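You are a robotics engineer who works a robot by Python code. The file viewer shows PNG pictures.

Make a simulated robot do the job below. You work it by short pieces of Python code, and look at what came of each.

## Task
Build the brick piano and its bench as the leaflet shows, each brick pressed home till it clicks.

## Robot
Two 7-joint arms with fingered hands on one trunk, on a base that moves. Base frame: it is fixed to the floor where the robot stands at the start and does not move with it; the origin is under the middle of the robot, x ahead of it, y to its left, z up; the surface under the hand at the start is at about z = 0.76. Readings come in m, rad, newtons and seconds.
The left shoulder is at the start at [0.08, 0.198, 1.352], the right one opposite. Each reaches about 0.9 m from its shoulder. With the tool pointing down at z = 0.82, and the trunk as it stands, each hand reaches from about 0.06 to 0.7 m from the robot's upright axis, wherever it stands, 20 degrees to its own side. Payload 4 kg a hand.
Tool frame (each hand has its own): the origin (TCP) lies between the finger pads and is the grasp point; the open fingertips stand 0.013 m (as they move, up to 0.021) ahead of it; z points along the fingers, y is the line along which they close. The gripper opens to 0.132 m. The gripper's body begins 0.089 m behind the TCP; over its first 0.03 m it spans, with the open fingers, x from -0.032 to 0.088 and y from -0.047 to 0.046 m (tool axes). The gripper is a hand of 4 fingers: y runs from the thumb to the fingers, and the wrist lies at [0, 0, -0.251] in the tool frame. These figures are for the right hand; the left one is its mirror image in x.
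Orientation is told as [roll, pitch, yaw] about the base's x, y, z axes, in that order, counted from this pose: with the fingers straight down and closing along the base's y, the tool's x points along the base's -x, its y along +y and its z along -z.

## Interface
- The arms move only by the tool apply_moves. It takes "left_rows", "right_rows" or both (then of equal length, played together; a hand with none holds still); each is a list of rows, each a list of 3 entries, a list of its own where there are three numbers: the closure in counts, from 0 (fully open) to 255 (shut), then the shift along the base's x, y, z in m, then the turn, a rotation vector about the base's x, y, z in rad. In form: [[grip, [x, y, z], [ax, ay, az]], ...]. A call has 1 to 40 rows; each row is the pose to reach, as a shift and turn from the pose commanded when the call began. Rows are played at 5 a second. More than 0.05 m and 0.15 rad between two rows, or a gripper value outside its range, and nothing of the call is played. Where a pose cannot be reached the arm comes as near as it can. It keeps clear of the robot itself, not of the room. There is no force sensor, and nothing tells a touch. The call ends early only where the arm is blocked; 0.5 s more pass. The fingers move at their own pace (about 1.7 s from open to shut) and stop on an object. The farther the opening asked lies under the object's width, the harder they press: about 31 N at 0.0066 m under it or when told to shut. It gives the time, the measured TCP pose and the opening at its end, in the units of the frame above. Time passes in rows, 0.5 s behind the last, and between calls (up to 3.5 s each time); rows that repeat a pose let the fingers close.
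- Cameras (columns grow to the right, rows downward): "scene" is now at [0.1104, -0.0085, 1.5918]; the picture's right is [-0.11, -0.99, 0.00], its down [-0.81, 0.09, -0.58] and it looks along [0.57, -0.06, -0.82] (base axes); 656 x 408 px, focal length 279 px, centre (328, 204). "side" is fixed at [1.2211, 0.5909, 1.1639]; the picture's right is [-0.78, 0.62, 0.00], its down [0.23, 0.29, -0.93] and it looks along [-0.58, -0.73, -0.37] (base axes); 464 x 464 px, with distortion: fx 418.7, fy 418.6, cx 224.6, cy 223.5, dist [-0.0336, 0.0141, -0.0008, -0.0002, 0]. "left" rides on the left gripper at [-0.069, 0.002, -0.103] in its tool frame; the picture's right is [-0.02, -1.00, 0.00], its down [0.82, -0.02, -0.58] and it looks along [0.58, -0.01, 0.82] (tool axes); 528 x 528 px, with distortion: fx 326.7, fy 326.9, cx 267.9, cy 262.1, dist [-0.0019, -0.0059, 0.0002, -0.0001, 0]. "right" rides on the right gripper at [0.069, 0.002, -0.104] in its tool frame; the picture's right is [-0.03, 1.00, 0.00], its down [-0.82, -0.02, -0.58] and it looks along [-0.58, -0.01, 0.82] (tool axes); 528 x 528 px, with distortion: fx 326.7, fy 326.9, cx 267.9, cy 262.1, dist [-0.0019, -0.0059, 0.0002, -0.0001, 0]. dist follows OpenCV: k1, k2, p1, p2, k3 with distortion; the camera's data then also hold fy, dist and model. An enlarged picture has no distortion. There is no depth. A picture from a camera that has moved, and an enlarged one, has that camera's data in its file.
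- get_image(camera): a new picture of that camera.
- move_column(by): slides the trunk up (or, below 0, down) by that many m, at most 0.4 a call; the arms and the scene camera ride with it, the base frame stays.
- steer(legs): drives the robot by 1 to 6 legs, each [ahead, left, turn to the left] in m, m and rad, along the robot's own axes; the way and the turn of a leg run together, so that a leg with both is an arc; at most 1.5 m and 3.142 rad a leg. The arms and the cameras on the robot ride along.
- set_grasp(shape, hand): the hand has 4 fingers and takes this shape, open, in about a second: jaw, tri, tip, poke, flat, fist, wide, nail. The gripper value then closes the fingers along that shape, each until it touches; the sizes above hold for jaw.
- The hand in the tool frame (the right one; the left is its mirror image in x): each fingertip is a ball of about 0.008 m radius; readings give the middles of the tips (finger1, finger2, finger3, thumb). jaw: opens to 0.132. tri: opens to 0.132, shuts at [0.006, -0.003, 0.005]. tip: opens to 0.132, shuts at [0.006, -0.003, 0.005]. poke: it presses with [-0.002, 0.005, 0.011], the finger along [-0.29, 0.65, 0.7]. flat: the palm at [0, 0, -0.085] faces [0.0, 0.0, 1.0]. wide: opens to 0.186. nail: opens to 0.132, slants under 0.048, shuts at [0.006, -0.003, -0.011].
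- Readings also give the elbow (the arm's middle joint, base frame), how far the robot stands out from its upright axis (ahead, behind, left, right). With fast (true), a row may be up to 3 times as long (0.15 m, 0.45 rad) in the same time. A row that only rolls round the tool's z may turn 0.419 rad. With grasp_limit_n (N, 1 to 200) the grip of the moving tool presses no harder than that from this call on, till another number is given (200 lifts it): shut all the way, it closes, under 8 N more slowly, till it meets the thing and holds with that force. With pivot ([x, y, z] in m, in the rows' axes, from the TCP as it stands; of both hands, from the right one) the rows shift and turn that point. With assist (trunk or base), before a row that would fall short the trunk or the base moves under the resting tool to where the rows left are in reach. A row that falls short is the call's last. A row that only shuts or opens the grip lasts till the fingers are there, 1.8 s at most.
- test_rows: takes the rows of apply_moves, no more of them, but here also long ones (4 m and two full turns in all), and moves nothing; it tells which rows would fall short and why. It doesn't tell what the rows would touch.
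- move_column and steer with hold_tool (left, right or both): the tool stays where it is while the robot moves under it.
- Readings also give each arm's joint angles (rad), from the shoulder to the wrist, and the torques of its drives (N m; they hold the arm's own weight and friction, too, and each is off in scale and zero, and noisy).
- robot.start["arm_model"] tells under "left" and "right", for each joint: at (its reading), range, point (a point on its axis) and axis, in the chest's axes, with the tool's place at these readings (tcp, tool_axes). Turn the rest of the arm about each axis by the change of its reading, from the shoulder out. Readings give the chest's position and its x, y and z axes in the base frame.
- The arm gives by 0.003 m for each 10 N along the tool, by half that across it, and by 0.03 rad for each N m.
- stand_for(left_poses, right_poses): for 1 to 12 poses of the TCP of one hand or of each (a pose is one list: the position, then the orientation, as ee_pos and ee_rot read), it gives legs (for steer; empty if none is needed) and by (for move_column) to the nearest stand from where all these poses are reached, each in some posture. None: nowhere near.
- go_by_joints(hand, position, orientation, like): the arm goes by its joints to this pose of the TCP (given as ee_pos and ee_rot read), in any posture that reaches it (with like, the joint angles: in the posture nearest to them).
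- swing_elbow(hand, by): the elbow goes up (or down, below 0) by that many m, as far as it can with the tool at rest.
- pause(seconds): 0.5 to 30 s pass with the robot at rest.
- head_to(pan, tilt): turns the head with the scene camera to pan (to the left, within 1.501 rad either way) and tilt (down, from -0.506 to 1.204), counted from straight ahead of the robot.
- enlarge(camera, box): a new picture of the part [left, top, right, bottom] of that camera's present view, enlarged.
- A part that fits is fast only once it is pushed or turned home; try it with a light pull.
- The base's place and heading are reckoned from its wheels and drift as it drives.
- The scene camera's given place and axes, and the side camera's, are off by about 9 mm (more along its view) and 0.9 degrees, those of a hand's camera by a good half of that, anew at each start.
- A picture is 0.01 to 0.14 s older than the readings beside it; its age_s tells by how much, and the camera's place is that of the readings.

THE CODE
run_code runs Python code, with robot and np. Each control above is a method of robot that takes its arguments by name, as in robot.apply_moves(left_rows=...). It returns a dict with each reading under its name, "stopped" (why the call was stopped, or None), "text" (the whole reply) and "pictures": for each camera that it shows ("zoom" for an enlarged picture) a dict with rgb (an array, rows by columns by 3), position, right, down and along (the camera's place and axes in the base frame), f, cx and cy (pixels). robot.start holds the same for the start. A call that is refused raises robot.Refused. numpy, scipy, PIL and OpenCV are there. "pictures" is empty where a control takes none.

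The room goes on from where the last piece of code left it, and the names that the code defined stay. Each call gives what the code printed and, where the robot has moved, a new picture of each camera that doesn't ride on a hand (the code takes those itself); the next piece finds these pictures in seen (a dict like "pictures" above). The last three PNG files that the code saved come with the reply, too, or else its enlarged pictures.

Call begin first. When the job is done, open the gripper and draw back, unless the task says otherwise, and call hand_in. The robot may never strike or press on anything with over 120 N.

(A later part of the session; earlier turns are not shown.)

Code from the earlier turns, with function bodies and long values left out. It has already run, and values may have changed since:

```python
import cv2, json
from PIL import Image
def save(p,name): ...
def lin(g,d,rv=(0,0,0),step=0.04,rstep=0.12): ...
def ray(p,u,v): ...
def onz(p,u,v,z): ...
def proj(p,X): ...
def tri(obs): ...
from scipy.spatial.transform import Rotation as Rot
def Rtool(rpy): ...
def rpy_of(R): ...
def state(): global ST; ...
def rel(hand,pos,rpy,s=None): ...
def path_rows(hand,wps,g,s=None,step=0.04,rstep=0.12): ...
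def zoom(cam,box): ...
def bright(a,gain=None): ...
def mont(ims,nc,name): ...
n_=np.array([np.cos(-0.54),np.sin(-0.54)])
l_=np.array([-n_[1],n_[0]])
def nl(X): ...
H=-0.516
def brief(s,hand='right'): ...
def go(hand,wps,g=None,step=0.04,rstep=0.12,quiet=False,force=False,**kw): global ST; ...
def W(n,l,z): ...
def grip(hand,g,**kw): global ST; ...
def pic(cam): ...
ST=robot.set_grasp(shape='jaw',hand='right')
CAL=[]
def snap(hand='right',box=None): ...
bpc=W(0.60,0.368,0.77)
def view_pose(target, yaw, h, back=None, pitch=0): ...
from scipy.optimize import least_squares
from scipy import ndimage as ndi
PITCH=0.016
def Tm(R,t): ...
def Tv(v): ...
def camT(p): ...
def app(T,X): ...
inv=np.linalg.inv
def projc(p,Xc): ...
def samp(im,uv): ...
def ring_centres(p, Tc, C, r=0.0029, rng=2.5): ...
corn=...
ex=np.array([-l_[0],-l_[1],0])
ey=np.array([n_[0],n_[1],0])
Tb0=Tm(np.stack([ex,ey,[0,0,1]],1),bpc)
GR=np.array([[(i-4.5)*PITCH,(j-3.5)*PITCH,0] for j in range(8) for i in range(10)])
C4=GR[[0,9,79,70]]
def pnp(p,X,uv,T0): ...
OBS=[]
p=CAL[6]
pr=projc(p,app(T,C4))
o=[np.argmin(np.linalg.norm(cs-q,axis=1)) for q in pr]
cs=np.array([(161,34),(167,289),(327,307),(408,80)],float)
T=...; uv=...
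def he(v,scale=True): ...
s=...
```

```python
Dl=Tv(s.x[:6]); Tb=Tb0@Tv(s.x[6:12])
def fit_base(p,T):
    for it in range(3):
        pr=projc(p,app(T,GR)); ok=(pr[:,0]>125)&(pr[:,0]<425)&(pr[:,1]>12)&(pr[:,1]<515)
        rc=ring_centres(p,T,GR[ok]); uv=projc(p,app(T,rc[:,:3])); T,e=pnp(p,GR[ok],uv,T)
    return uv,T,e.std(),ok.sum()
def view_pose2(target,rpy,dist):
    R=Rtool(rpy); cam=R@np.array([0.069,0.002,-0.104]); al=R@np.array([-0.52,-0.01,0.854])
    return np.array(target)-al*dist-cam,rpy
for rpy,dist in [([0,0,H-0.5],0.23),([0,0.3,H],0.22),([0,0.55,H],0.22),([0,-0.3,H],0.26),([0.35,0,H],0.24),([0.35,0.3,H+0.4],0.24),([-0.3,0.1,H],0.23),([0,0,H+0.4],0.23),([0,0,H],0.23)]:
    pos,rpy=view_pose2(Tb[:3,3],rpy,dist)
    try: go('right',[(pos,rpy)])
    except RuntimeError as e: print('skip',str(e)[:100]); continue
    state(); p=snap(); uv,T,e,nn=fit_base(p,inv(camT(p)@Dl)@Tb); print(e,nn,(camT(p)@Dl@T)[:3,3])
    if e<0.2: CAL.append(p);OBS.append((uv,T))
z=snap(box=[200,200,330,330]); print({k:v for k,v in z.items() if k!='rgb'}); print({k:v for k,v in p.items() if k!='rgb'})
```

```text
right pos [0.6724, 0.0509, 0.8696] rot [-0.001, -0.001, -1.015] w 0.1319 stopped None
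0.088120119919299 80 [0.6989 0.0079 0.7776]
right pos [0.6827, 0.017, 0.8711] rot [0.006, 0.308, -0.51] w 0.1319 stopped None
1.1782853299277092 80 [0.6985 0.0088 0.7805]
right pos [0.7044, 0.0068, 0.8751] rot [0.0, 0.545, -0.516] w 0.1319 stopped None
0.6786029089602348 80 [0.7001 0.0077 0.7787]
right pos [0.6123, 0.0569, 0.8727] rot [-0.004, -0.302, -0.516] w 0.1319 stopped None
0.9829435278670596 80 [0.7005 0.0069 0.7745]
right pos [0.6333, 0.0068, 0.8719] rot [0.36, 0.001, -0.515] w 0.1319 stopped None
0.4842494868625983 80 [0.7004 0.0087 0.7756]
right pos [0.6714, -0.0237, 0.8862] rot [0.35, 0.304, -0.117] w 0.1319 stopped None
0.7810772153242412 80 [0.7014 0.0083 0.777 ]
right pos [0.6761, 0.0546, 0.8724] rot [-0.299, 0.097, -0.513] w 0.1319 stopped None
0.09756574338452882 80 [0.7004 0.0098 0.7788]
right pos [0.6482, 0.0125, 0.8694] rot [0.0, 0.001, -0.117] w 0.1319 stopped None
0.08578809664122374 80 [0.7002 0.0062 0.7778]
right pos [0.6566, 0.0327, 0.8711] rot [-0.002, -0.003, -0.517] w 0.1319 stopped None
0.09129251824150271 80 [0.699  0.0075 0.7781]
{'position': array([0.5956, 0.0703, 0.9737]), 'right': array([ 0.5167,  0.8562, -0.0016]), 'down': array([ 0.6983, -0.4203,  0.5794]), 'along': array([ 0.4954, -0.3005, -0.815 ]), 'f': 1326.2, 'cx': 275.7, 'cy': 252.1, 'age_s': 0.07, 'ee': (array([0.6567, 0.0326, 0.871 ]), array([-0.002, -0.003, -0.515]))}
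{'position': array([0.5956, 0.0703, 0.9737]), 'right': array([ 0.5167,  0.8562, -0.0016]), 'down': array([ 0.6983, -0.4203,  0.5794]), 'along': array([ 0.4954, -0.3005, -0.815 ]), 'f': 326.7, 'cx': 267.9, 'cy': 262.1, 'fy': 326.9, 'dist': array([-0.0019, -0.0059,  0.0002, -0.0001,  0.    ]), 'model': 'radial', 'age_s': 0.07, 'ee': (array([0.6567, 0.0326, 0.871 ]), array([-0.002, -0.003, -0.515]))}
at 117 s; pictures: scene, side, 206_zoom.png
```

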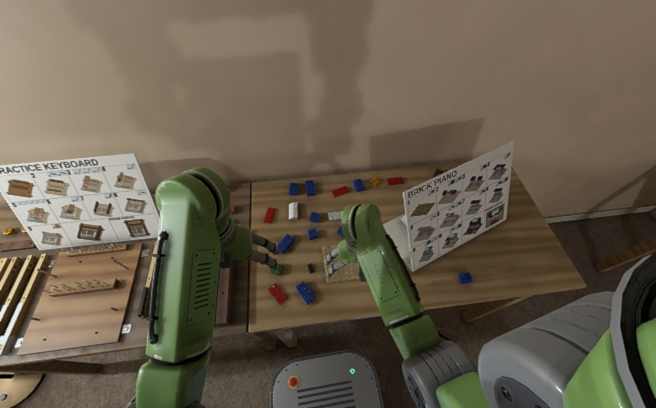

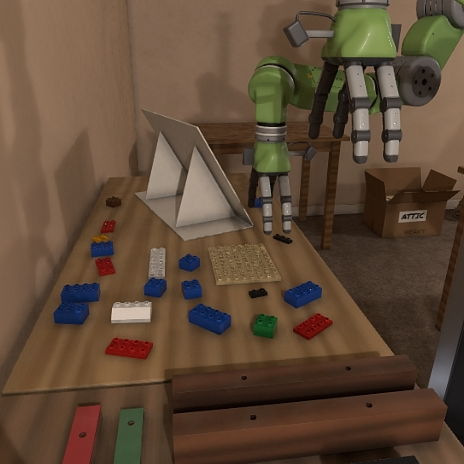

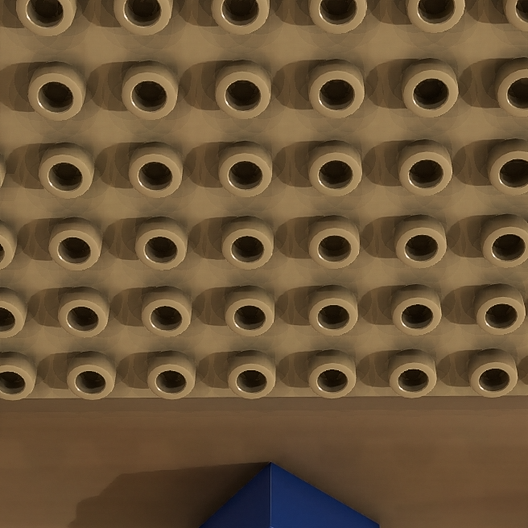

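```python
def coarse_rings(p,T,C,rng=0.006,st=0.0005):
    im=ndi.gaussian_filter(np.log(np.asarray(p['rgb'],float).mean(2)+8),0.6)
    th=np.linspace(0,2*np.pi,10,endpoint=False); dirs=np.stack([np.cos(th),np.sin(th),0*th],1)
    Xo=(C[:,None]+dirs*0.0036).reshape(-1,3); Xi=(C[:,None]+dirs*0.0018).reshape(-1,3)
    o=np.arange(-rng,rng+1e-9,st); off=np.array([[a,b,0] for a in o for b in o])
    sc=(samp(im,projc(p,app(T,Xo[None]+off[:,None])))-samp(im,projc(p,app(T,Xi[None]+off[:,None])))).mean(1)
    return T@Tm(np.eye(3),off[sc.argmax()])
ALL=[]
for rpy,dist in [([0,0.3,H],0.22),([0,0.55,H],0.22),([0,-0.3,H],0.26),([0.35,0,H],0.24),([0.35,0.3,H+0.4],0.24),([-0.3,0.3,H],0.23),([0,0.2,H],0.30),([0,0,H],0.20)]:
    pos,rpy=view_pose2(Tb[:3,3],rpy,dist)
    try: go('right',[(pos,rpy)],quiet=True)
    except RuntimeError as e: print('skip',str(e)[:100]); continue
    state(); p=snap(); ALL.append(p); uv,T,e,nn=fit_base(p,coarse_rings(p,inv(camT(p)@Dl)@Tb,GR)); print(e,nn,(camT(p)@Dl@T)[:3,3])
    if e<0.2: CAL.append(p);OBS.append((uv,T))
for sc in (True,False):
    s=least_squares(he,np.zeros(13),args=(sc,)); print(s.x); print(he(s.x,sc)[:-6].reshape(-1,6).std(0))
    J=s.jac; print(np.sqrt(np.diag(np.linalg.pinv(J.T@J))))
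```

```text
0.09733564413774111 80 [0.7007 0.0062 0.7771]
0.11094713594083554 80 [0.7029 0.0055 0.777 ]
0.11599151160357446 80 [0.6972 0.0086 0.7775]
0.09044214999178792 80 [0.6961 0.005  0.7762]
0.08713912616843493 80 [0.7004 0.0051 0.7775]
0.10580439405970896 80 [0.7022 0.0078 0.7781]
0.09049771855207327 80 [0.6999 0.0059 0.7777]
0.08548455491913656 80 [0.6979 0.0085 0.778 ]
[-0.0015  0.0025  0.0055  0.0052 -0.0008 -0.0027  0.0016 -0.0044  0.0001  0.0001  0.0002  0.0111 -0.0002]
[1.3071 2.3119 1.8071 1.292  1.1026 1.0236]
[0.0002 0.0002 0.0005 0.0004 0.0006 0.0009 0.0001 0.0001 0.0003 0.0005 0.0004 0.001  0.0022]
[-0.0015  0.0025  0.0054  0.0052 -0.0008 -0.0027  0.0016 -0.0044  0.0001  0.0001  0.0002  0.0111  0.    ]
[1.306  2.3117 1.8084 1.292  1.1026 1.0236]
[0.0002 0.0002 0.0003 0.0004 0.0006 0.0009 0.0001 0.0001 0.0003 0.0005 0.0004 0.001  0.    ]
at 133 s; pictures: scene, side
```

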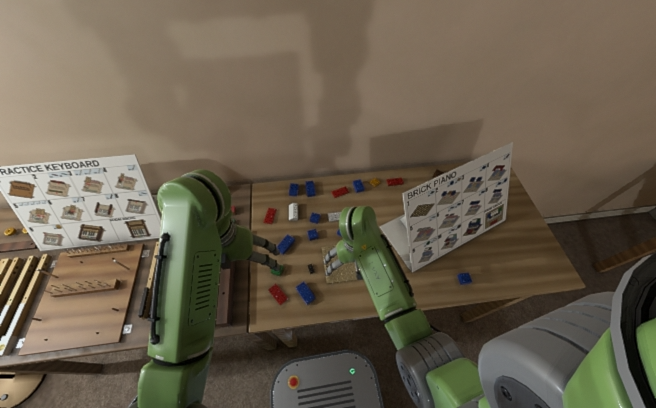

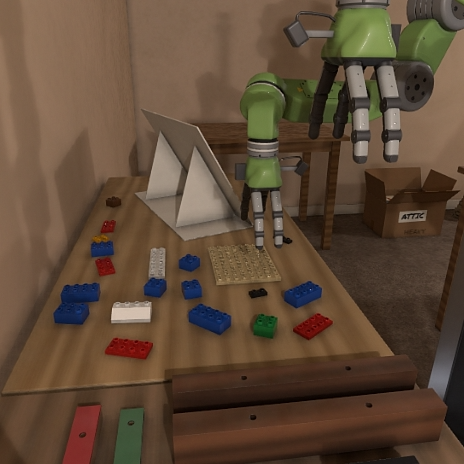

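```python
Dl=Tv(s.x[:6]); Tb=Tb0@Tv(s.x[6:12]); Tb=Tm(Rot.from_euler('z',Rot.from_matrix(Tb[:3,:3]).as_euler('xyz')[2]).as_matrix(),Tb[:3,3])
Xs=[inv(Tm(Rtool(p['ee'][1]),p['ee'][0]))@camT(p) for p in CAL]
Xn=Tm(Rot.from_matrix([x[:3,:3] for x in Xs]).mean().as_matrix(),np.mean([x[:3,3] for x in Xs],0))
print(Xn,np.std([x[:3,3] for x in Xs],0)); XC=Xn@Dl; print(XC)
lib='''
SR,SI,SH,PL,GAP=0.0047,0.00285,0.0036,0.0064,0.0001
def cam(p): return camT(p)@Dl
class Piece:
    # frame: middle of the underside, x along nx, z up
    def __init__(s,nx,ny,h,slope=False):
        s.nx,s.ny,s.h,s.slope=nx,ny,h*PL,slope; s.build()
    def build(s):
        a,b,h=s.nx*PITCH/2-GAP,s.ny*PITCH/2-GAP,s.h; s.a,s.b=a,b
        s.studs=np.array([[(i-(s.nx-1)/2)*PITCH,(j-(s.ny-1)/2)*PITCH,h+SH] for i in range(s.nx) for j in range(s.ny) if not(s.slope and j==0)])
        prof=[(-b,0),(b,0),(b,h),(-b,h)] if not s.slope else [(-b,0),(b,0),(b,h),(SLY,h),(-b,SLH)]
        E=[];m=len(prof);pl=[]
        for k in range(m):
            (y0,z0),(y1,z1)=prof[k],prof[(k+1)%m]
            E.append(((-a,y0,z0),(a,y0,z0)))
            for x in(-a,a): E.append(((x,y0,z0),(x,y1,z1)))
            nn=np.array([0,z1-z0,-(y1-y0)]);nn=nn/np.linalg.norm(nn);pl.append([*nn,nn@[0,y0,z0]])
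        pl+=[[1,0,0,a],[-1,0,0,a]]; s.planes=np.array(pl,float)
        P=[];T=[];K=[]
        for u,v in E:
            u=np.array(u);v=np.array(v);L=np.linalg.norm(v-u);n=max(3,int(L/0.001))
            for t in np.linspace(0.0008/L,1-0.0008/L,n): P.append(u+(v-u)*t);T.append((v-u)/L);K.append(0)
        for c in s.studs:
            for r,k in((SI,1),(SR,2)):
                for t in np.linspace(0,2*np.pi,20,endpoint=False):
                    P.append(c+r*np.array([np.cos(t),np.sin(t),0]));T.append([-np.sin(t),np.cos(t),0]);K.append(k)
        s.P,s.T,s.K=np.array(P),np.array(T),np.array(K)
    def hides(s,o,X,eps=0.00015,studs=True):
        # o eye, X points (piece frame): is the sight line cut by this piece
        d=X-o; N=s.planes[:,:3]; c=s.planes[:,3]-eps
        den=d@N.T; num=c-N@o
        with np.errstate(divide='ignore',invalid='ignore'): t=num/den
        t0=np.where(den<0,t,-np.inf).max(1); t1=np.where(den>0,t,np.inf).min(1)
        hid=(t0<t1)&(t0<1)&(t1>0)
        if studs:
            with np.errstate(divide='ignore',invalid='ignore'):
                ta=(s.h+SH-2e-4-o[2])/d[:,2]; tb=(s.h-o[2])/d[:,2]
            lo=np.clip(np.minimum(ta,tb),0,1);hi=np.clip(np.maximum(ta,tb),0,1)
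            oc=o[:2]-s.studs[:,:2]; dd=(d[:,:2]**2).sum(1)
            tt=np.clip(-(d[:,:2]@oc.T)/dd[:,None],lo[:,None],hi[:,None])
            dist=np.linalg.norm(oc[None]+tt[...,None]*d[:,None,:2],axis=2)
            hid|=((dist<SR+0.0002).any(1))&(hi>lo)
        return hid
SLY,SLH=0.0,0.0034
def finger_caps(s,hand='right'):
    # rough capsules of the fingers in the tool frame, from the tip readings
    caps=[]
    for x,y,z in s[hand+'_fingertips']:
        sg=np.sign(y); nail=z<-0.004
        ang=np.radians(72 if nail else np.interp(abs(y),[0.008,0.025,0.04,0.074],[50,48,38,15]))
        t=np.array([x,y,z]); j1=t+0.0215*np.array([0,sg*np.sin(ang),-np.cos(ang)])
        a2=ang-np.radians(42 if nail else 30); j2=j1+0.033*np.array([0,sg*np.sin(a2),-np.cos(a2)])
        caps+=[(t,j1,0.0098),(j1,j2,0.0115),(j2,np.array([x,sg*0.031,-0.087]),0.012)]
    return caps
def caps_hide(caps,o,X):
    hid=np.zeros(len(X),bool); d=X-o; dd=(d*d).sum(1)
    for a,b,r in caps:
        for t in np.linspace(0,1,7):
            c=a+(b-a)*t; u=np.clip(((c-o)@d.T)/dd,0,1)
            hid|=np.linalg.norm(o+u[:,None]*d-c,axis=1)<r
    return hid
def visible(pc,T,p,others=(),margin=6):
    # T piece->camera ; others: (piece, piece->camera)
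    o=inv(T)[:3,3]; ok=~pc.hides(o,pc.P); Xc=app(T,pc.P)
    for q,Tq in others:
        Ti=inv(Tq); ok&=~q.hides(Ti[:3,3],app(Ti,Xc),eps=-0.0003)
    if p.get('caps') is not None: ok&=~caps_hide(p['caps'],XC[:3,3],app(XC,Xc))
    uv=projc(p,Xc); h,w=p['rgb'].shape[:2]
    return ok&(uv[:,0]>margin)&(uv[:,0]<w-margin)&(uv[:,1]>margin)&(uv[:,1]<h-margin)&(Xc[:,2]>0.02)
def logim(p,sig):
    c=p.setdefault('_c',{}); k=round(sig,1)
    if k not in c: c[k]=ndi.gaussian_filter(np.log(np.asarray(p['rgb'],float)+12),(k,k,0))
    return c[k]
def normals(p,T,P,Tg):
    uv=projc(p,app(T,P)); d=projc(p,app(T,P+Tg*1e-4))-uv; d/=np.linalg.norm(d,axis=-1,keepdims=True)+1e-12
    return uv,np.stack([d[...,1],-d[...,0]],-1)
def edge_search(p,T,P,Tg,rng_mm):
    uv,nr=normals(p,T,P,Tg); ppm=p['f']/np.median(app(T,P)[:,2])*0.001
    R=max(1.5,rng_mm*ppm); im=logim(p,float(np.clip(R/6,0.6,1.6)))
    ts=np.linspace(-R,R,31); q=uv[:,None]+nr[:,None]*ts[None,:,None]; tg=np.stack([-nr[:,1],nr[:,0]],1)[:,None]
    v=0
    for k in(-1,0,1): v=v+np.stack([samp(im[...,c],q+tg*k*max(0.7,0.2*ppm)) for c in range(3)],-1)/3
    g=np.linalg.norm(np.gradient(v,ts,axis=1),axis=2)
    pk=np.zeros_like(g);pk[:,1:-1]=np.where((g[:,1:-1]>=g[:,2:])&(g[:,1:-1]>=g[:,:-2]),g[:,1:-1],0)
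    k=(pk*np.exp(-0.5*(ts/(R*0.7))**2)).argmax(1).clip(1,29); ii=np.arange(len(k))
    a,b,c=g[ii,k-1],g[ii,k],g[ii,k+1]; off=np.clip(0.5*(a-c)/np.minimum(a-2*b+c,-1e-9),-.5,.5)
    t=ts[k]+off*(ts[1]-ts[0]); w=np.clip((pk[ii,k]-0.006)/0.04,0,1)
    return uv+nr*t[:,None],nr,w,ppm
def fit(items,T0,dof=(0,1,2,3,4,5),rngs=(2.5,1.8,1.2,0.8,0.5,0.4),prior=None,kinds=(0,1,2)):
    # items: (picture, world->camera, piece, piece->body, occluders[(piece, piece->world or None)]); T0 body->world
    T=T0.copy(); dof=list(dof); vtot=np.zeros(6)
    for rg in rngs:
        data=[]
        for p,Cw,pc,Tp,oth in items:
            Tc=Cw@T@Tp; ok=visible(pc,Tc,p,[(q,Cw@Tq) for q,Tq in oth])&np.isin(pc.K,kinds)
            if ok.sum()<5: continue
            tg,nr,w,ppm=edge_search(p,Tc,pc.P[ok],pc.T[ok],rg); data.append((p,Cw,app(Tp,pc.P[ok]),tg,nr,w,ppm))
        def res(x,raw=False):
            v=np.zeros(6);v[dof]=x; Tn=T@Tv(v*[1e-3,1e-3,1e-3,.02,.02,.02])
            r=[((projc(p,app(Cw@Tn,P))-tg)*nr).sum(1)/ppm for p,Cw,P,tg,nr,w,ppm in data]
            return np.concatenate(r)
        w0=np.concatenate([d[5] for d in data]); x=np.zeros(len(dof)); sc=max(0.1,rg*0.3)
        for it in range(6):
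            r=res(x); J=np.stack([(res(x+1e-3*e)-r)/1e-3 for e in np.eye(len(dof))],1)
            w=w0/(1+(r/sc)**2); A=J.T@(J*w[:,None]); b=-J.T@(w*r)
            pw=np.ones(6)*1e-3 if prior is None else np.asarray(prior,float)
            A=A+np.diag(pw[dof]); b=b-pw[dof]*(vtot[dof]+x)
            x=x+np.linalg.solve(A,b)
        v=np.zeros(6);v[dof]=x; vtot+=v; T=T@Tv(v*[1e-3,1e-3,1e-3,.02,.02,.02])
    r=res(x*0); inl=(np.abs(r)<0.15)&(w0>0.2)
    return T,dict(n=len(r),inl=round(float(inl.mean()),2),med=round(float(np.median(np.abs(r[w0>0.2]))),3))
def draw(p,lst,gain=None,crop=None,flip=True,size=None):
    # lst: (piece, piece->camera, colour)
    im=np.asarray(p['rgb'],float)/255; im=(np.clip(im/np.percentile(im,99.5),0,1)**0.65*255).astype(np.uint8); k=1; o=np.zeros(2)
    if crop is not None:
        x0,y0,x1,y1=[int(c) for c in crop]; x0=max(x0,0);y0=max(y0,0); im=im[y0:y1,x0:x1]; o=np.array([x0,y0])
    if size: k=size/max(im.shape[:2]); im=cv2.resize(im,None,fx=k,fy=k,interpolation=cv2.INTER_CUBIC)
    im=np.ascontiguousarray(im)
    for n,(pc,T,col) in enumerate(lst):
        ok=visible(pc,T,p,[(q,Tq) for m,(q,Tq,_) in enumerate(lst) if m!=n],margin=0)
        for u,v in (projc(p,app(T,pc.P[ok]))-o+0.5)*k-0.5: cv2.circle(im,(int(round(u*16)),int(round(v*16))),14,col,-1,cv2.LINE_AA,4)
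    return im[::-1,::-1] if flip else im
def Tz(x,y,z,yaw): return Tm(Rot.from_euler('z',yaw).as_matrix(),[x,y,z])
def yaw_of(T): return float(np.arctan2(T[1,0],T[0,0]))
def coarse(p,Cw,pc,T0,rng=0.012,st=0.0015,yaws=None):
    ppm=p['f']/(Cw@T0)[2,3]*0.001; im=logim(p,max(0.7,0.45*ppm))
    gy,gx=np.gradient(im,axis=(0,1)); best=(-1,None)
    o=np.arange(-rng,rng+1e-9,st); off=np.array([[a,b,0] for a in o for b in o])
    for y in (yaws if yaws is not None else [0]):
        T1=T0@Tz(0,0,0,y); ok=np.where(visible(pc,Cw@T1,p))[0][::2]
        if len(ok)<5: continue
        uv,nr=normals(p,Cw@T1,pc.P[ok],pc.T[ok])
        q=projc(p,app(Cw,app(T1,pc.P[ok])[None]+off[:,None])); iu=np.clip(np.rint(q[...,0]).astype(int),0,im.shape[1]-1); iv=np.clip(np.rint(q[...,1]).astype(int),0,im.shape[0]-1)
        g=np.linalg.norm(gx[iv,iu]*nr[None,:,0,None]+gy[iv,iu]*nr[None,:,1,None],axis=-1)
        sc=np.sqrt(g).mean(1); k=sc.argmax()
        if sc[k]>best[0]: best=(sc[k],Tm(np.eye(3),off[k])@T1)
    return best[1]
def snap(hand='right',box=None):
    r=robot.get_image(camera=hand) if box is None else robot.enlarge(camera=hand,box=[int(b) for b in box])
    p=dict(r['pictures'][hand if box is None else 'zoom'])
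    p['ee']=(np.array(ST[hand+'_ee_pos']),np.array(ST[hand+'_ee_rot']))
    if hand=='right': p['caps']=finger_caps(ST)
    return p
def box_for(p,pc,T,pad=8,minw=88):
    uv=projc(p,app(T,pc.P)); lo=uv.min(0)-pad;hi=uv.max(0)+pad; w=min(max((hi-lo).max(),minw),527); c=np.clip((lo+hi)/2,w/2,528-w/2)
    w=int(w); x0,y0=int(c[0]-w/2),int(c[1]-w/2); return [x0,y0,x0+w,y0+w]
'''
open('lib1.py','w').write(lib); exec(lib)
B22=Piece(2,2,3);B32=Piece(3,2,3);B42=Piece(4,2,3);P22=Piece(2,2,1);P42=Piece(4,2,1);P82=Piece(8,2,1);P21=Piece(2,1,1);P31=Piece(3,1,1);SL=Piece(4,2,3,True);BP=Piece(10,8,1)
ZT=0.760
pos,rpy=view_pose2(W(0.72,0.37,0.77),[0,0,H],0.19); go('right',[(pos,rpy)]); state()
p=snap(); Cw=inv(cam(p))
X=onz(CAL[2],1322-1056,343,0.772)+[0.002,-0.004,0]; print(X)
T=coarse(p,Cw,B22,Tz(X[0],X[1],ZT,0),yaws=np.radians(np.arange(0,90,4)))
z=snap(box=box_for(p,B22,Cw@T)); 
T1,q=fit([(z,Cw,B22,np.eye(4),[])],T,dof=(0,1,5)); print(T1[:3,3],yaw_of(T1),q)
T2,q=fit([(z,Cw,B22,np.eye(4),[])],T1); print(T2[:3,3],Rot.from_matrix(T2[:3,:3]).as_euler('xyz'),q)
mont([draw(p,[(B22,Cw@T,(255,255,0)),(BP,Cw@Tb@Tz(0,0,-0.01,0),(0,255,0))],size=800),draw(z,[(B22,Cw@T2,(255,255,0))],size=800)],2,'a.png')
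```

```text
[[-0.0251 -0.8159 -0.5777  0.0705]
 [ 0.9997 -0.0204 -0.0145  0.0029]
 [ 0.0001 -0.5779  0.8161 -0.1024]
 [ 0.      0.      0.      1.    ]] [0.0007 0.0008 0.001 ]
[[-0.0233 -0.819  -0.5734  0.0653]
 [ 0.9997 -0.0178 -0.0153  0.0012]
 [ 0.0023 -0.5736  0.8191 -0.0994]
 [ 0.      0.      0.      1.    ]]
right pos [0.782, -0.0405, 0.8283] rot [-0.003, 0.005, -0.516] w 0.1319 stopped None
[ 0.7931 -0.0506  0.772 ]
[ 0.7942 -0.0506  0.76  ] 0.3537594798693103 {'n': 403, 'inl': 0.67, 'med': 0.121}
[ 0.7944 -0.0506  0.7593] [0.0125 0.0013 0.3577] {'n': 403, 'inl': 0.77, 'med': 0.065}
at 135 s; pictures: scene, side, a.png
```

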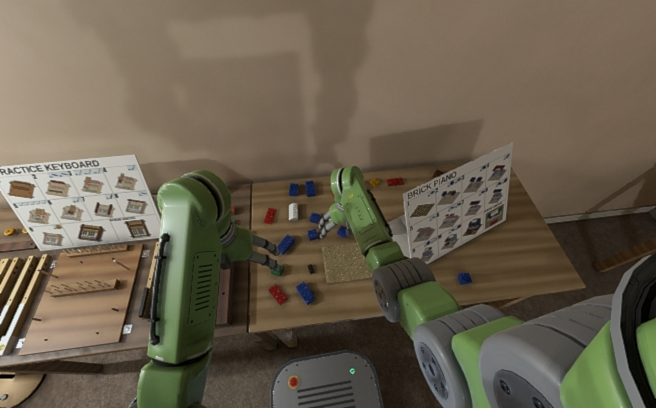

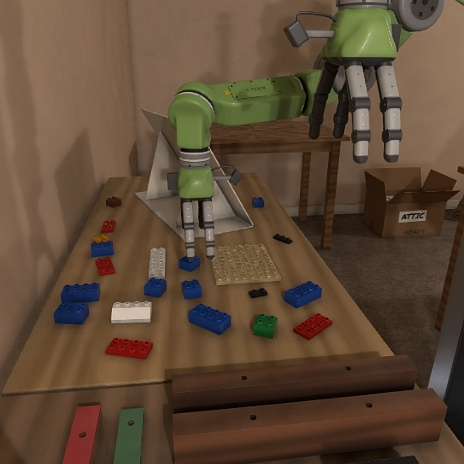

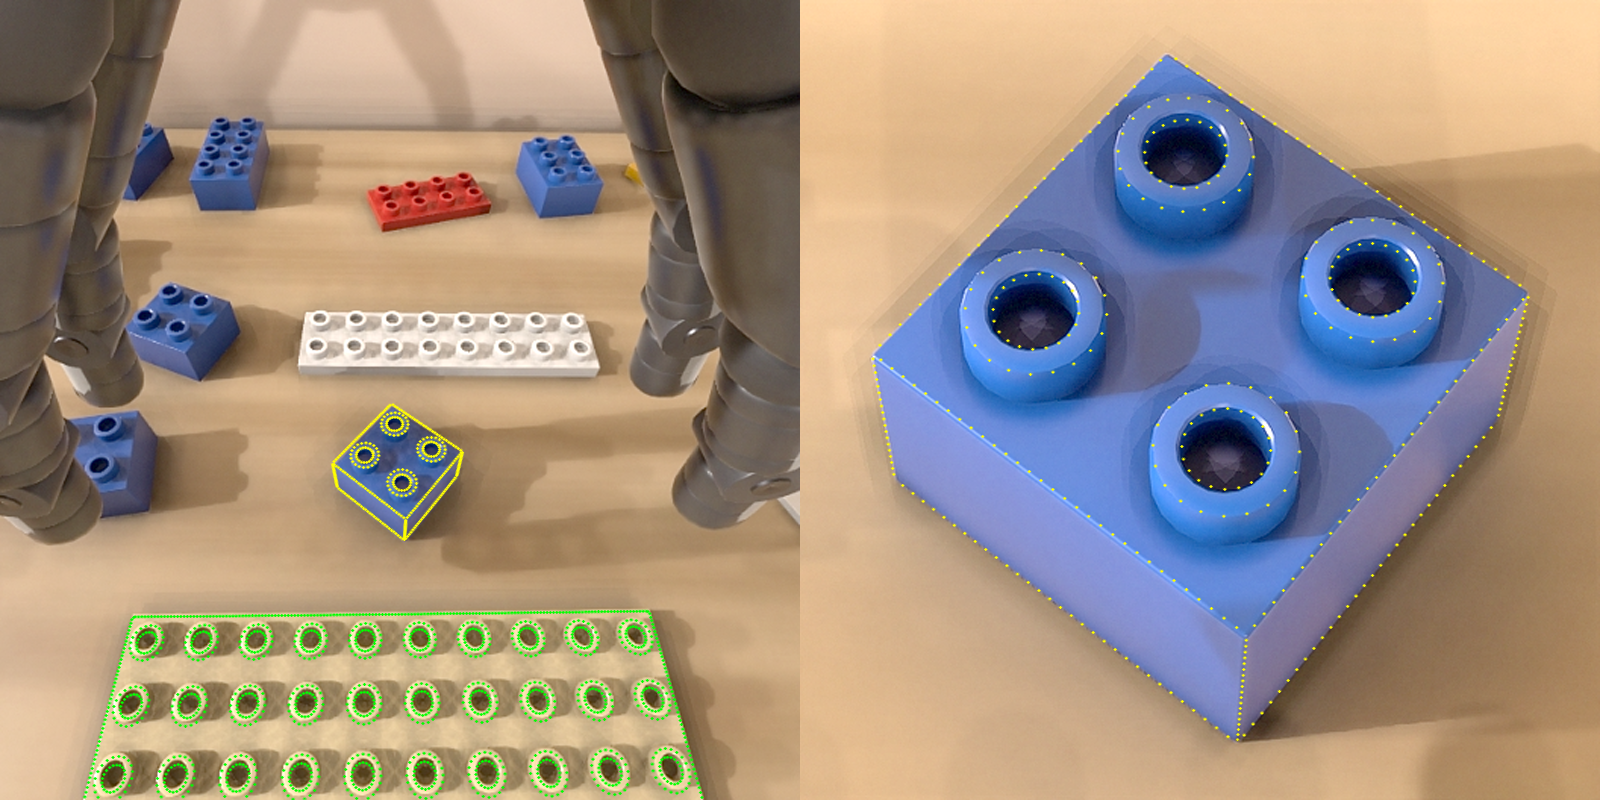

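```python
for SH in (0.0032,0.0036,0.0040,0.0044,0.0048):
  for SI,SR,GAP in ((0.00285,0.0047,0.0001),(0.003,0.0048,0.0001),(0.003,0.0048,0.0002)):
    pc=Piece(2,2,3); T3,q=fit([(z,Cw,pc,np.eye(4),[])],T2); print(SH,SI,SR,GAP,q,T3[:3,3],Rot.from_matrix(T3[:3,:3]).as_euler('xyz'))
grip('right',190); state(); state()
pf=snap(); zf=snap(box=[150,150,400,400]); print(ST['right_fingertips'])
im=np.ascontiguousarray(draw(zf,[],size=1056,flip=False))
for t in ST['right_fingertips']:
    c=app(inv(XC),t); uv=(projc(zf,c)+.5)*2-.5; cv2.circle(im,tuple(int(a) for a in uv),int(2*zf['f']*0.008/c[2]),(255,255,0),1)
Image.fromarray(im[::-1,::-1]).save('a.png')
```

```text
0.0032 0.00285 0.0047 0.0001 {'n': 403, 'inl': 0.72, 'med': 0.07} [ 0.7944 -0.0506  0.7592] [0.0144 0.0039 0.3563]
0.0032 0.003 0.0048 0.0001 {'n': 403, 'inl': 0.75, 'med': 0.061} [ 0.7944 -0.0506  0.7592] [0.0143 0.0021 0.3568]
0.0032 0.003 0.0048 0.0002 {'n': 403, 'inl': 0.72, 'med': 0.069} [ 0.794  -0.0503  0.7602] [0.013  0.0032 0.3557]
0.0036 0.00285 0.0047 0.0001 {'n': 403, 'inl': 0.77, 'med': 0.065} [ 0.7944 -0.0506  0.7593] [0.0125 0.0013 0.3577]
0.0036 0.003 0.0048 0.0001 {'n': 403, 'inl': 0.78, 'med': 0.066} [ 0.7944 -0.0506  0.7593] [0.0118 0.0006 0.3577]
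0.0036 0.003 0.0048 0.0002 {'n': 403, 'inl': 0.81, 'med': 0.061} [ 0.794  -0.0503  0.7602] [0.0103 0.0023 0.3564]
0.004 0.00285 0.0047 0.0001 {'n': 403, 'inl': 0.84, 'med': 0.065} [ 0.7944 -0.0506  0.7593] [ 0.0086 -0.0015  0.3578]
0.004 0.003 0.0048 0.0001 {'n': 403, 'inl': 0.83, 'med': 0.057} [ 0.7944 -0.0506  0.7592] [ 0.0087 -0.0014  0.3583]
0.004 0.003 0.0048 0.0002 {'n': 403, 'inl': 0.87, 'med': 0.06} [ 0.7941 -0.0504  0.76  ] [ 0.0071 -0.0007  0.3573]
0.0044 0.00285 0.0047 0.0001 {'n': 403, 'inl': 0.84, 'med': 0.039} [ 0.7944 -0.0506  0.7592] [-0.001  -0.0039  0.3565]
0.0044 0.003 0.0048 0.0001 {'n': 403, 'inl': 0.86, 'med': 0.04} [ 0.7945 -0.0507  0.7592] [-0.0015 -0.0039  0.3562]
0.0044 0.003 0.0048 0.0002 {'n': 403, 'inl': 0.84, 'med': 0.045} [ 0.7941 -0.0504  0.7599] [-0.0025 -0.004   0.3559]
0.0048 0.00285 0.0047 0.0001 {'n': 403, 'inl': 0.85, 'med': 0.043} [ 0.7945 -0.0507  0.7591] [-0.0072 -0.0066  0.3559]
0.0048 0.003 0.0048 0.0001 {'n': 403, 'inl': 0.82, 'med': 0.05} [ 0.7945 -0.0507  0.759 ] [-0.0066 -0.0058  0.3555]
0.0048 0.003 0.0048 0.0002 {'n': 403, 'inl': 0.83, 'med': 0.053} [ 0.7942 -0.0505  0.7598] [-0.0077 -0.0064  0.3553]
[[0.0185, 0.0251, 0.0043], [-0.0184, 0.0259, 0.005], [-0.0181, -0.0237, 0.0055], [0.0182, -0.0254, 0.0048]]
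at 138 s; pictures: scene, side, a.png
```

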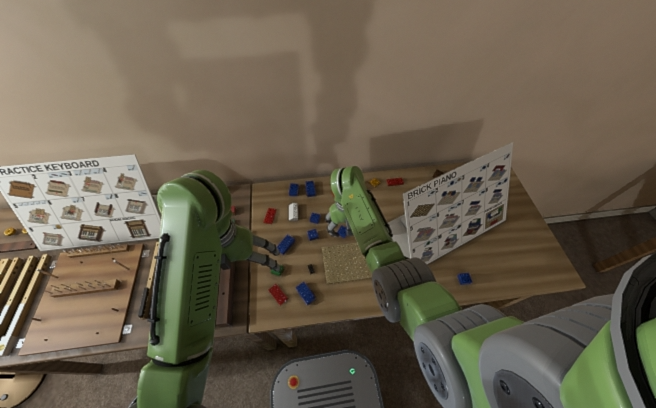

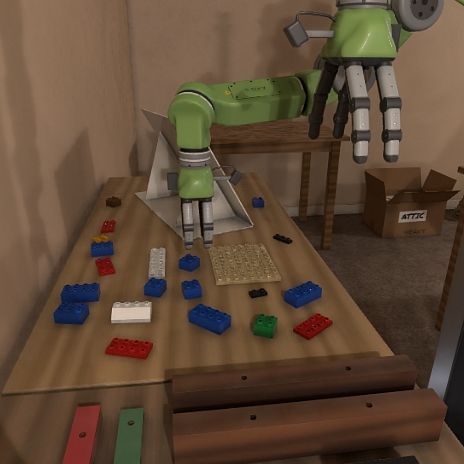

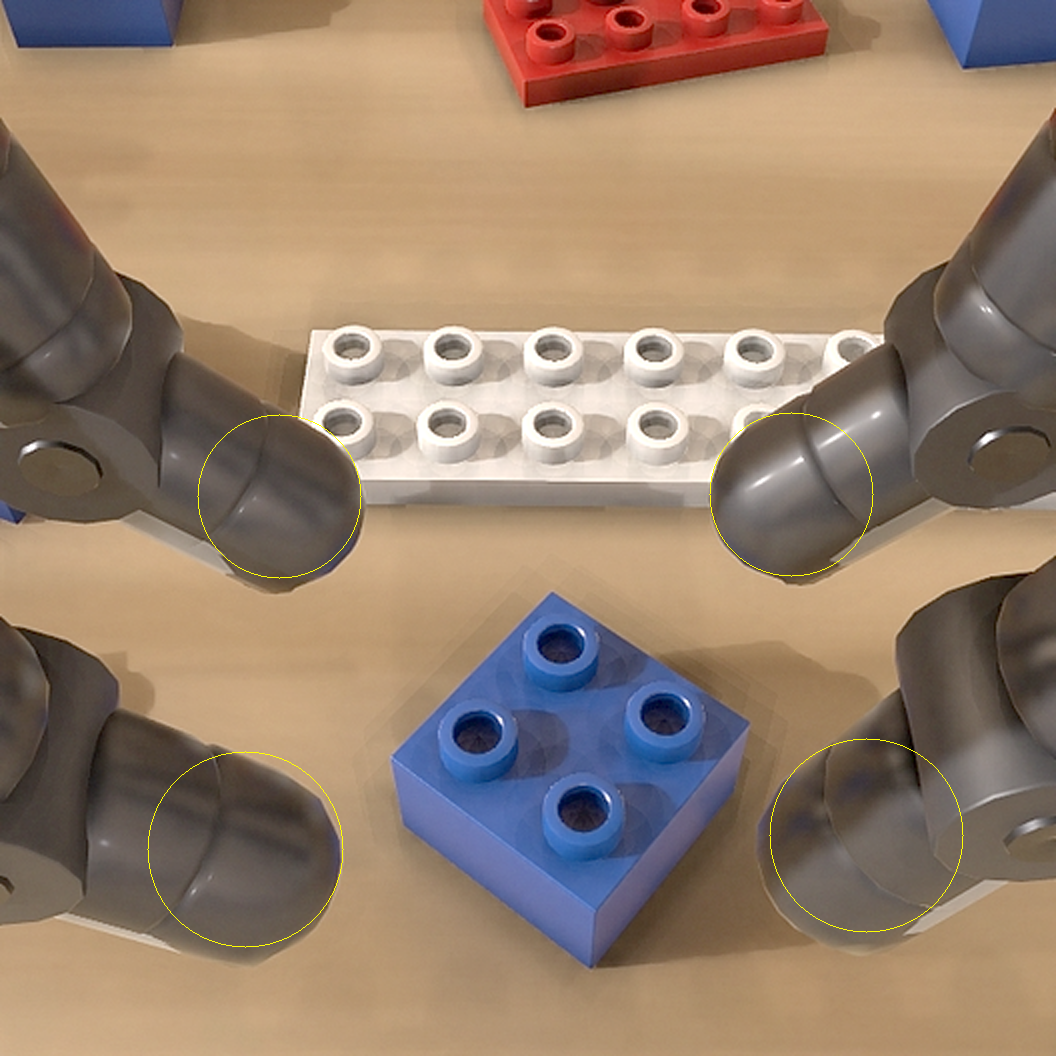

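```python
SH,SI,SR,GAP=0.0045,0.00285,0.0047,0.0001
for pc in (B22,B32,B42,P22,P42,P82,P21,P31,SL,BP): pc.build()
ZT=0.7592
TB=Tz(Tb[0,3],Tb[1,3],ZT,yaw_of(Tb))   # baseplate underside middle; x=i, y=j
D=seen['side']
guess=dict(red1=(P42,108,227),orange=(P22,100,239),b23a=(B32,102,248),red2=(P42,105,267),b24a=(B42,80,292),b23b=(B32,71,313),red3=(P42,130,348),white=(P82,157,262),slope=(SL,131,312),b22a=(B22,189,262),b22b=(B22,155,287),b22c=(B22,191,289),b24b=(B42,209,319),green=(B22,265,324),b24c=(B42,302,293),red4=(P42,313,325),k2=(P21,258,293),k3=(P31,283,238),b22d=(B22,258,202),brown=(B22,113,202))
OBJ={}
for k,(pc,u,v) in guess.items():
    X=onz(D,u,v,ZT+pc.h/2+0.003)+[-0.005,0,0]; OBJ[k]=[pc,Tz(X[0],X[1],ZT,0)]
grip('right',0); ST=robot.set_grasp(shape='wide',hand='right')
SV=[]
for n,l,zz,yaw,pit in [(0.72,0.37,0.9,H,-0.1),(0.76,0.47,0.9,H+0.2,-0.1),(0.60,0.45,0.9,H+0.5,0),(0.50,0.40,0.9,H+0.8,0.2),(0.50,0.34,0.9,H-0.5,0.2)]:
    try: go('right',[(W(n,l,zz),[0,pit,yaw])])
    except RuntimeError as e: print('skip',str(e)[:200]); continue
    state(); p=snap(); p['caps']=None; SV.append(p)
mont([draw(p,[(pc,inv(cam(p))@T,(255,255,0)) for pc,T in OBJ.values()]) for p in SV],3,'a.png')
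```

```text
right pos [0.809, -0.0541, 0.9007] rot [0.01, -0.101, -0.519] w 0.1836 stopped None
right pos [0.8906, 0.0146, 0.9005] rot [-0.006, -0.097, -0.32] w 0.1836 stopped None
right pos [0.7483, 0.077, 0.899] rot [0.001, 0.0, -0.013] w 0.1836 stopped None
right pos [0.6338, 0.0853, 0.8981] rot [-0.001, 0.204, 0.28] w 0.1836 stopped None
right pos [0.6048, 0.0361, 0.899] rot [0.001, 0.196, -1.015] w 0.1836 stopped None
at 151 s; pictures: scene, side, a.png
```

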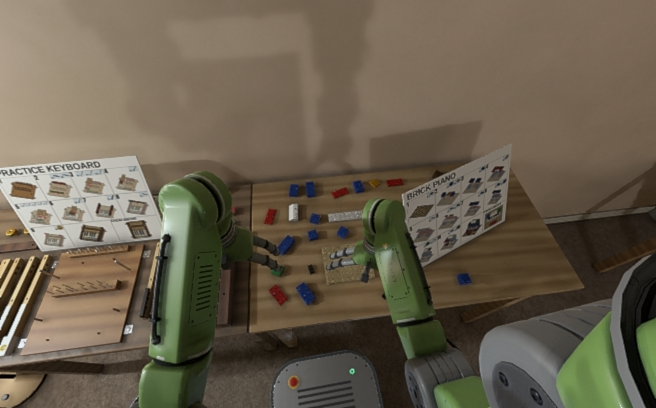

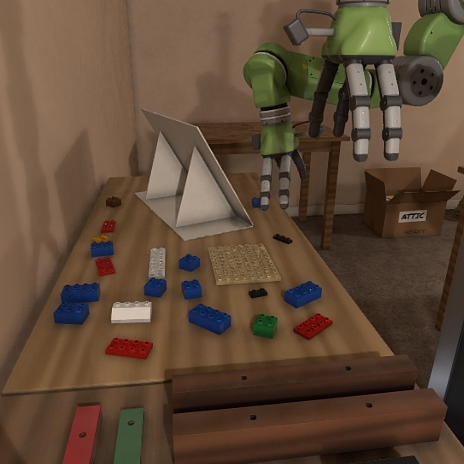

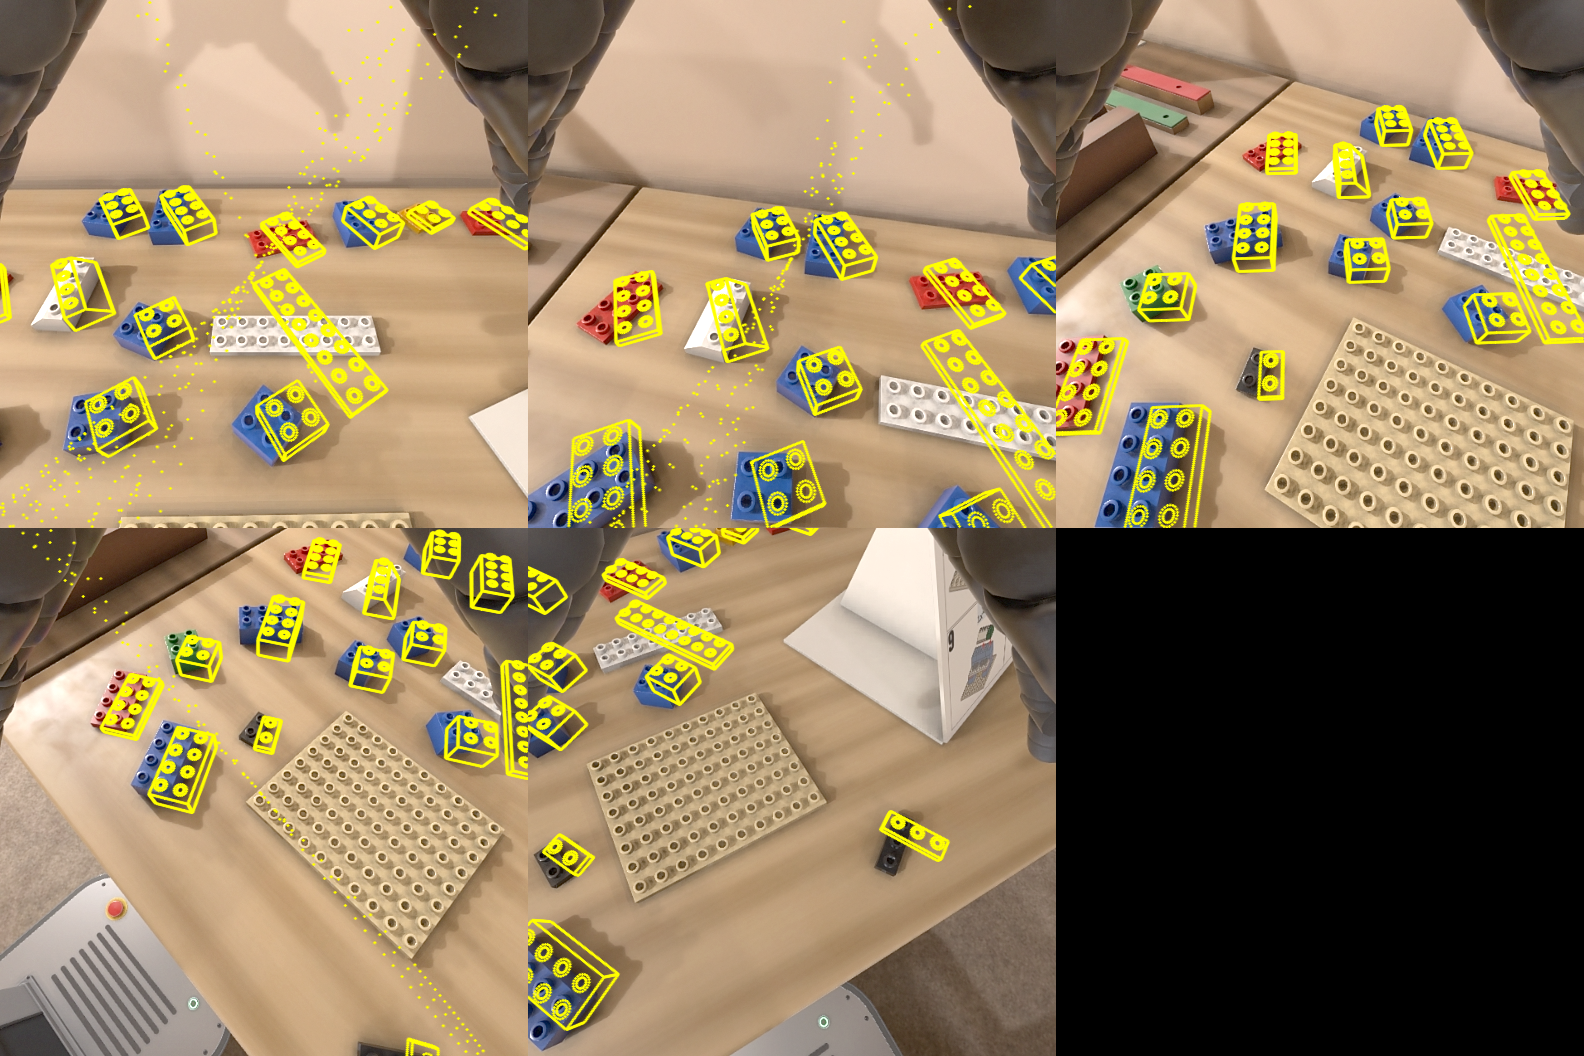

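```python
_vis=visible
def visible(pc,T,p,others=(),margin=6):
    Xc=app(T,pc.P); return _vis(pc,T,p,others,margin)&(np.abs(Xc[:,:2]).max(1)<1.0*Xc[:,2])
for k,(pc,T) in OBJ.items():
    T=Tm(np.eye(3),[*(l_*0.013),0])@T
    best=None
    for p in SV:
        Tc=inv(cam(p))@T; uv=projc(p,Tc[:3,3])
        if Tc[2,3]>0 and np.abs(Tc[:2,3]).max()<Tc[2,3] and 45<uv[0]<483 and 45<uv[1]<380 and (best is None or Tc[2,3]<best[0]): best=(Tc[2,3],p)
    if best is None: print(k,'unseen'); OBJ[k][1]=T; continue
    p=best[1]; Cw=inv(cam(p)); ym=360 if pc.slope else (90 if pc.nx==pc.ny else 180)
    T=coarse(p,Cw,pc,T,yaws=np.radians(np.arange(0,ym,3)))
    T,q=fit([(p,Cw,pc,np.eye(4),[])],T,dof=(0,1,5)); OBJ[k][1]=T; print(k,T[:3,3],nl(T[:3,3]),round(yaw_of(T),3),q)
mont([draw(p,[(pc,inv(cam(p))@T,(255,255,0)) for pc,T in OBJ.values()],size=800) for p in (SV[0],SV[1],SV[3],SV[4])],2,'a.png')
```

```text
red1 unseen
orange [ 0.8845 -0.2949  0.7592] [0.91  0.202] -0.016 {'n': 345, 'inl': 0.32, 'med': 0.262}
b23a [ 0.9083 -0.228   0.7592] [0.896 0.271] 2.742 {'n': 515, 'inl': 0.31, 'med': 0.291}
red2 [ 0.9338 -0.1554  0.7592] [0.881 0.347] 1.321 {'n': 597, 'inl': 0.33, 'med': 0.237}
b24a [ 1.0157 -0.0707  0.7592] [0.908 0.462] 2.629 {'n': 569, 'inl': 0.3, 'med': 0.279}
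b23b [ 1.0517 -0.0172  0.7592] [0.911 0.526] 2.401 {'n': 516, 'inl': 0.28, 'med': 0.256}
red3 [1.0133 0.1176 0.7592] [0.809 0.622] 2.292 {'n': 596, 'inl': 0.48, 'med': 0.153}
white [ 0.8394 -0.1034  0.7592] [0.773 0.343] 1.027 {'n': 927, 'inl': 0.55, 'med': 0.121}
slope [0.9708 0.0418 0.7592] [0.811 0.535] 2.536 {'n': 556, 'inl': 0.55, 'med': 0.116}
b22a [ 0.793  -0.05    0.7592] [0.706 0.365] 0.356 {'n': 403, 'inl': 0.5, 'med': 0.149}
b22b [ 0.8989 -0.0055  0.7592] [0.774 0.457] 0.633 {'n': 403, 'inl': 0.45, 'med': 0.169}
b22c [0.8496 0.0417 0.7592] [0.707 0.473] 1.2 {'n': 306, 'inl': 0.6, 'med': 0.114}
b24b [0.8783 0.1375 0.7592] [0.683 0.569] 1.869 {'n': 586, 'inl': 0.33, 'med': 0.253}
green [0.8205 0.2089 0.7592] [0.596 0.601] 0.583 {'n': 392, 'inl': 0.34, 'med': 0.249}
b24c [0.7014 0.181  0.7592] [0.508 0.516] 3.107 {'n': 552, 'inl': 0.46, 'med': 0.167}
red4 [0.7544 0.251  0.7592] [0.518 0.603] 0.066 {'n': 599, 'inl': 0.3, 'med': 0.275}
k2 [0.7552 0.1201 0.7592] [0.586 0.491] 2.813 {'n': 236, 'inl': 0.39, 'med': 0.212}
k3 [ 0.5438 -0.0269  0.7592] [0.48  0.256] 1.649 {'n': 325, 'inl': 0.27, 'med': 0.288}
b22d unseen
brown unseen
at 151 s; pictures: a.png
```

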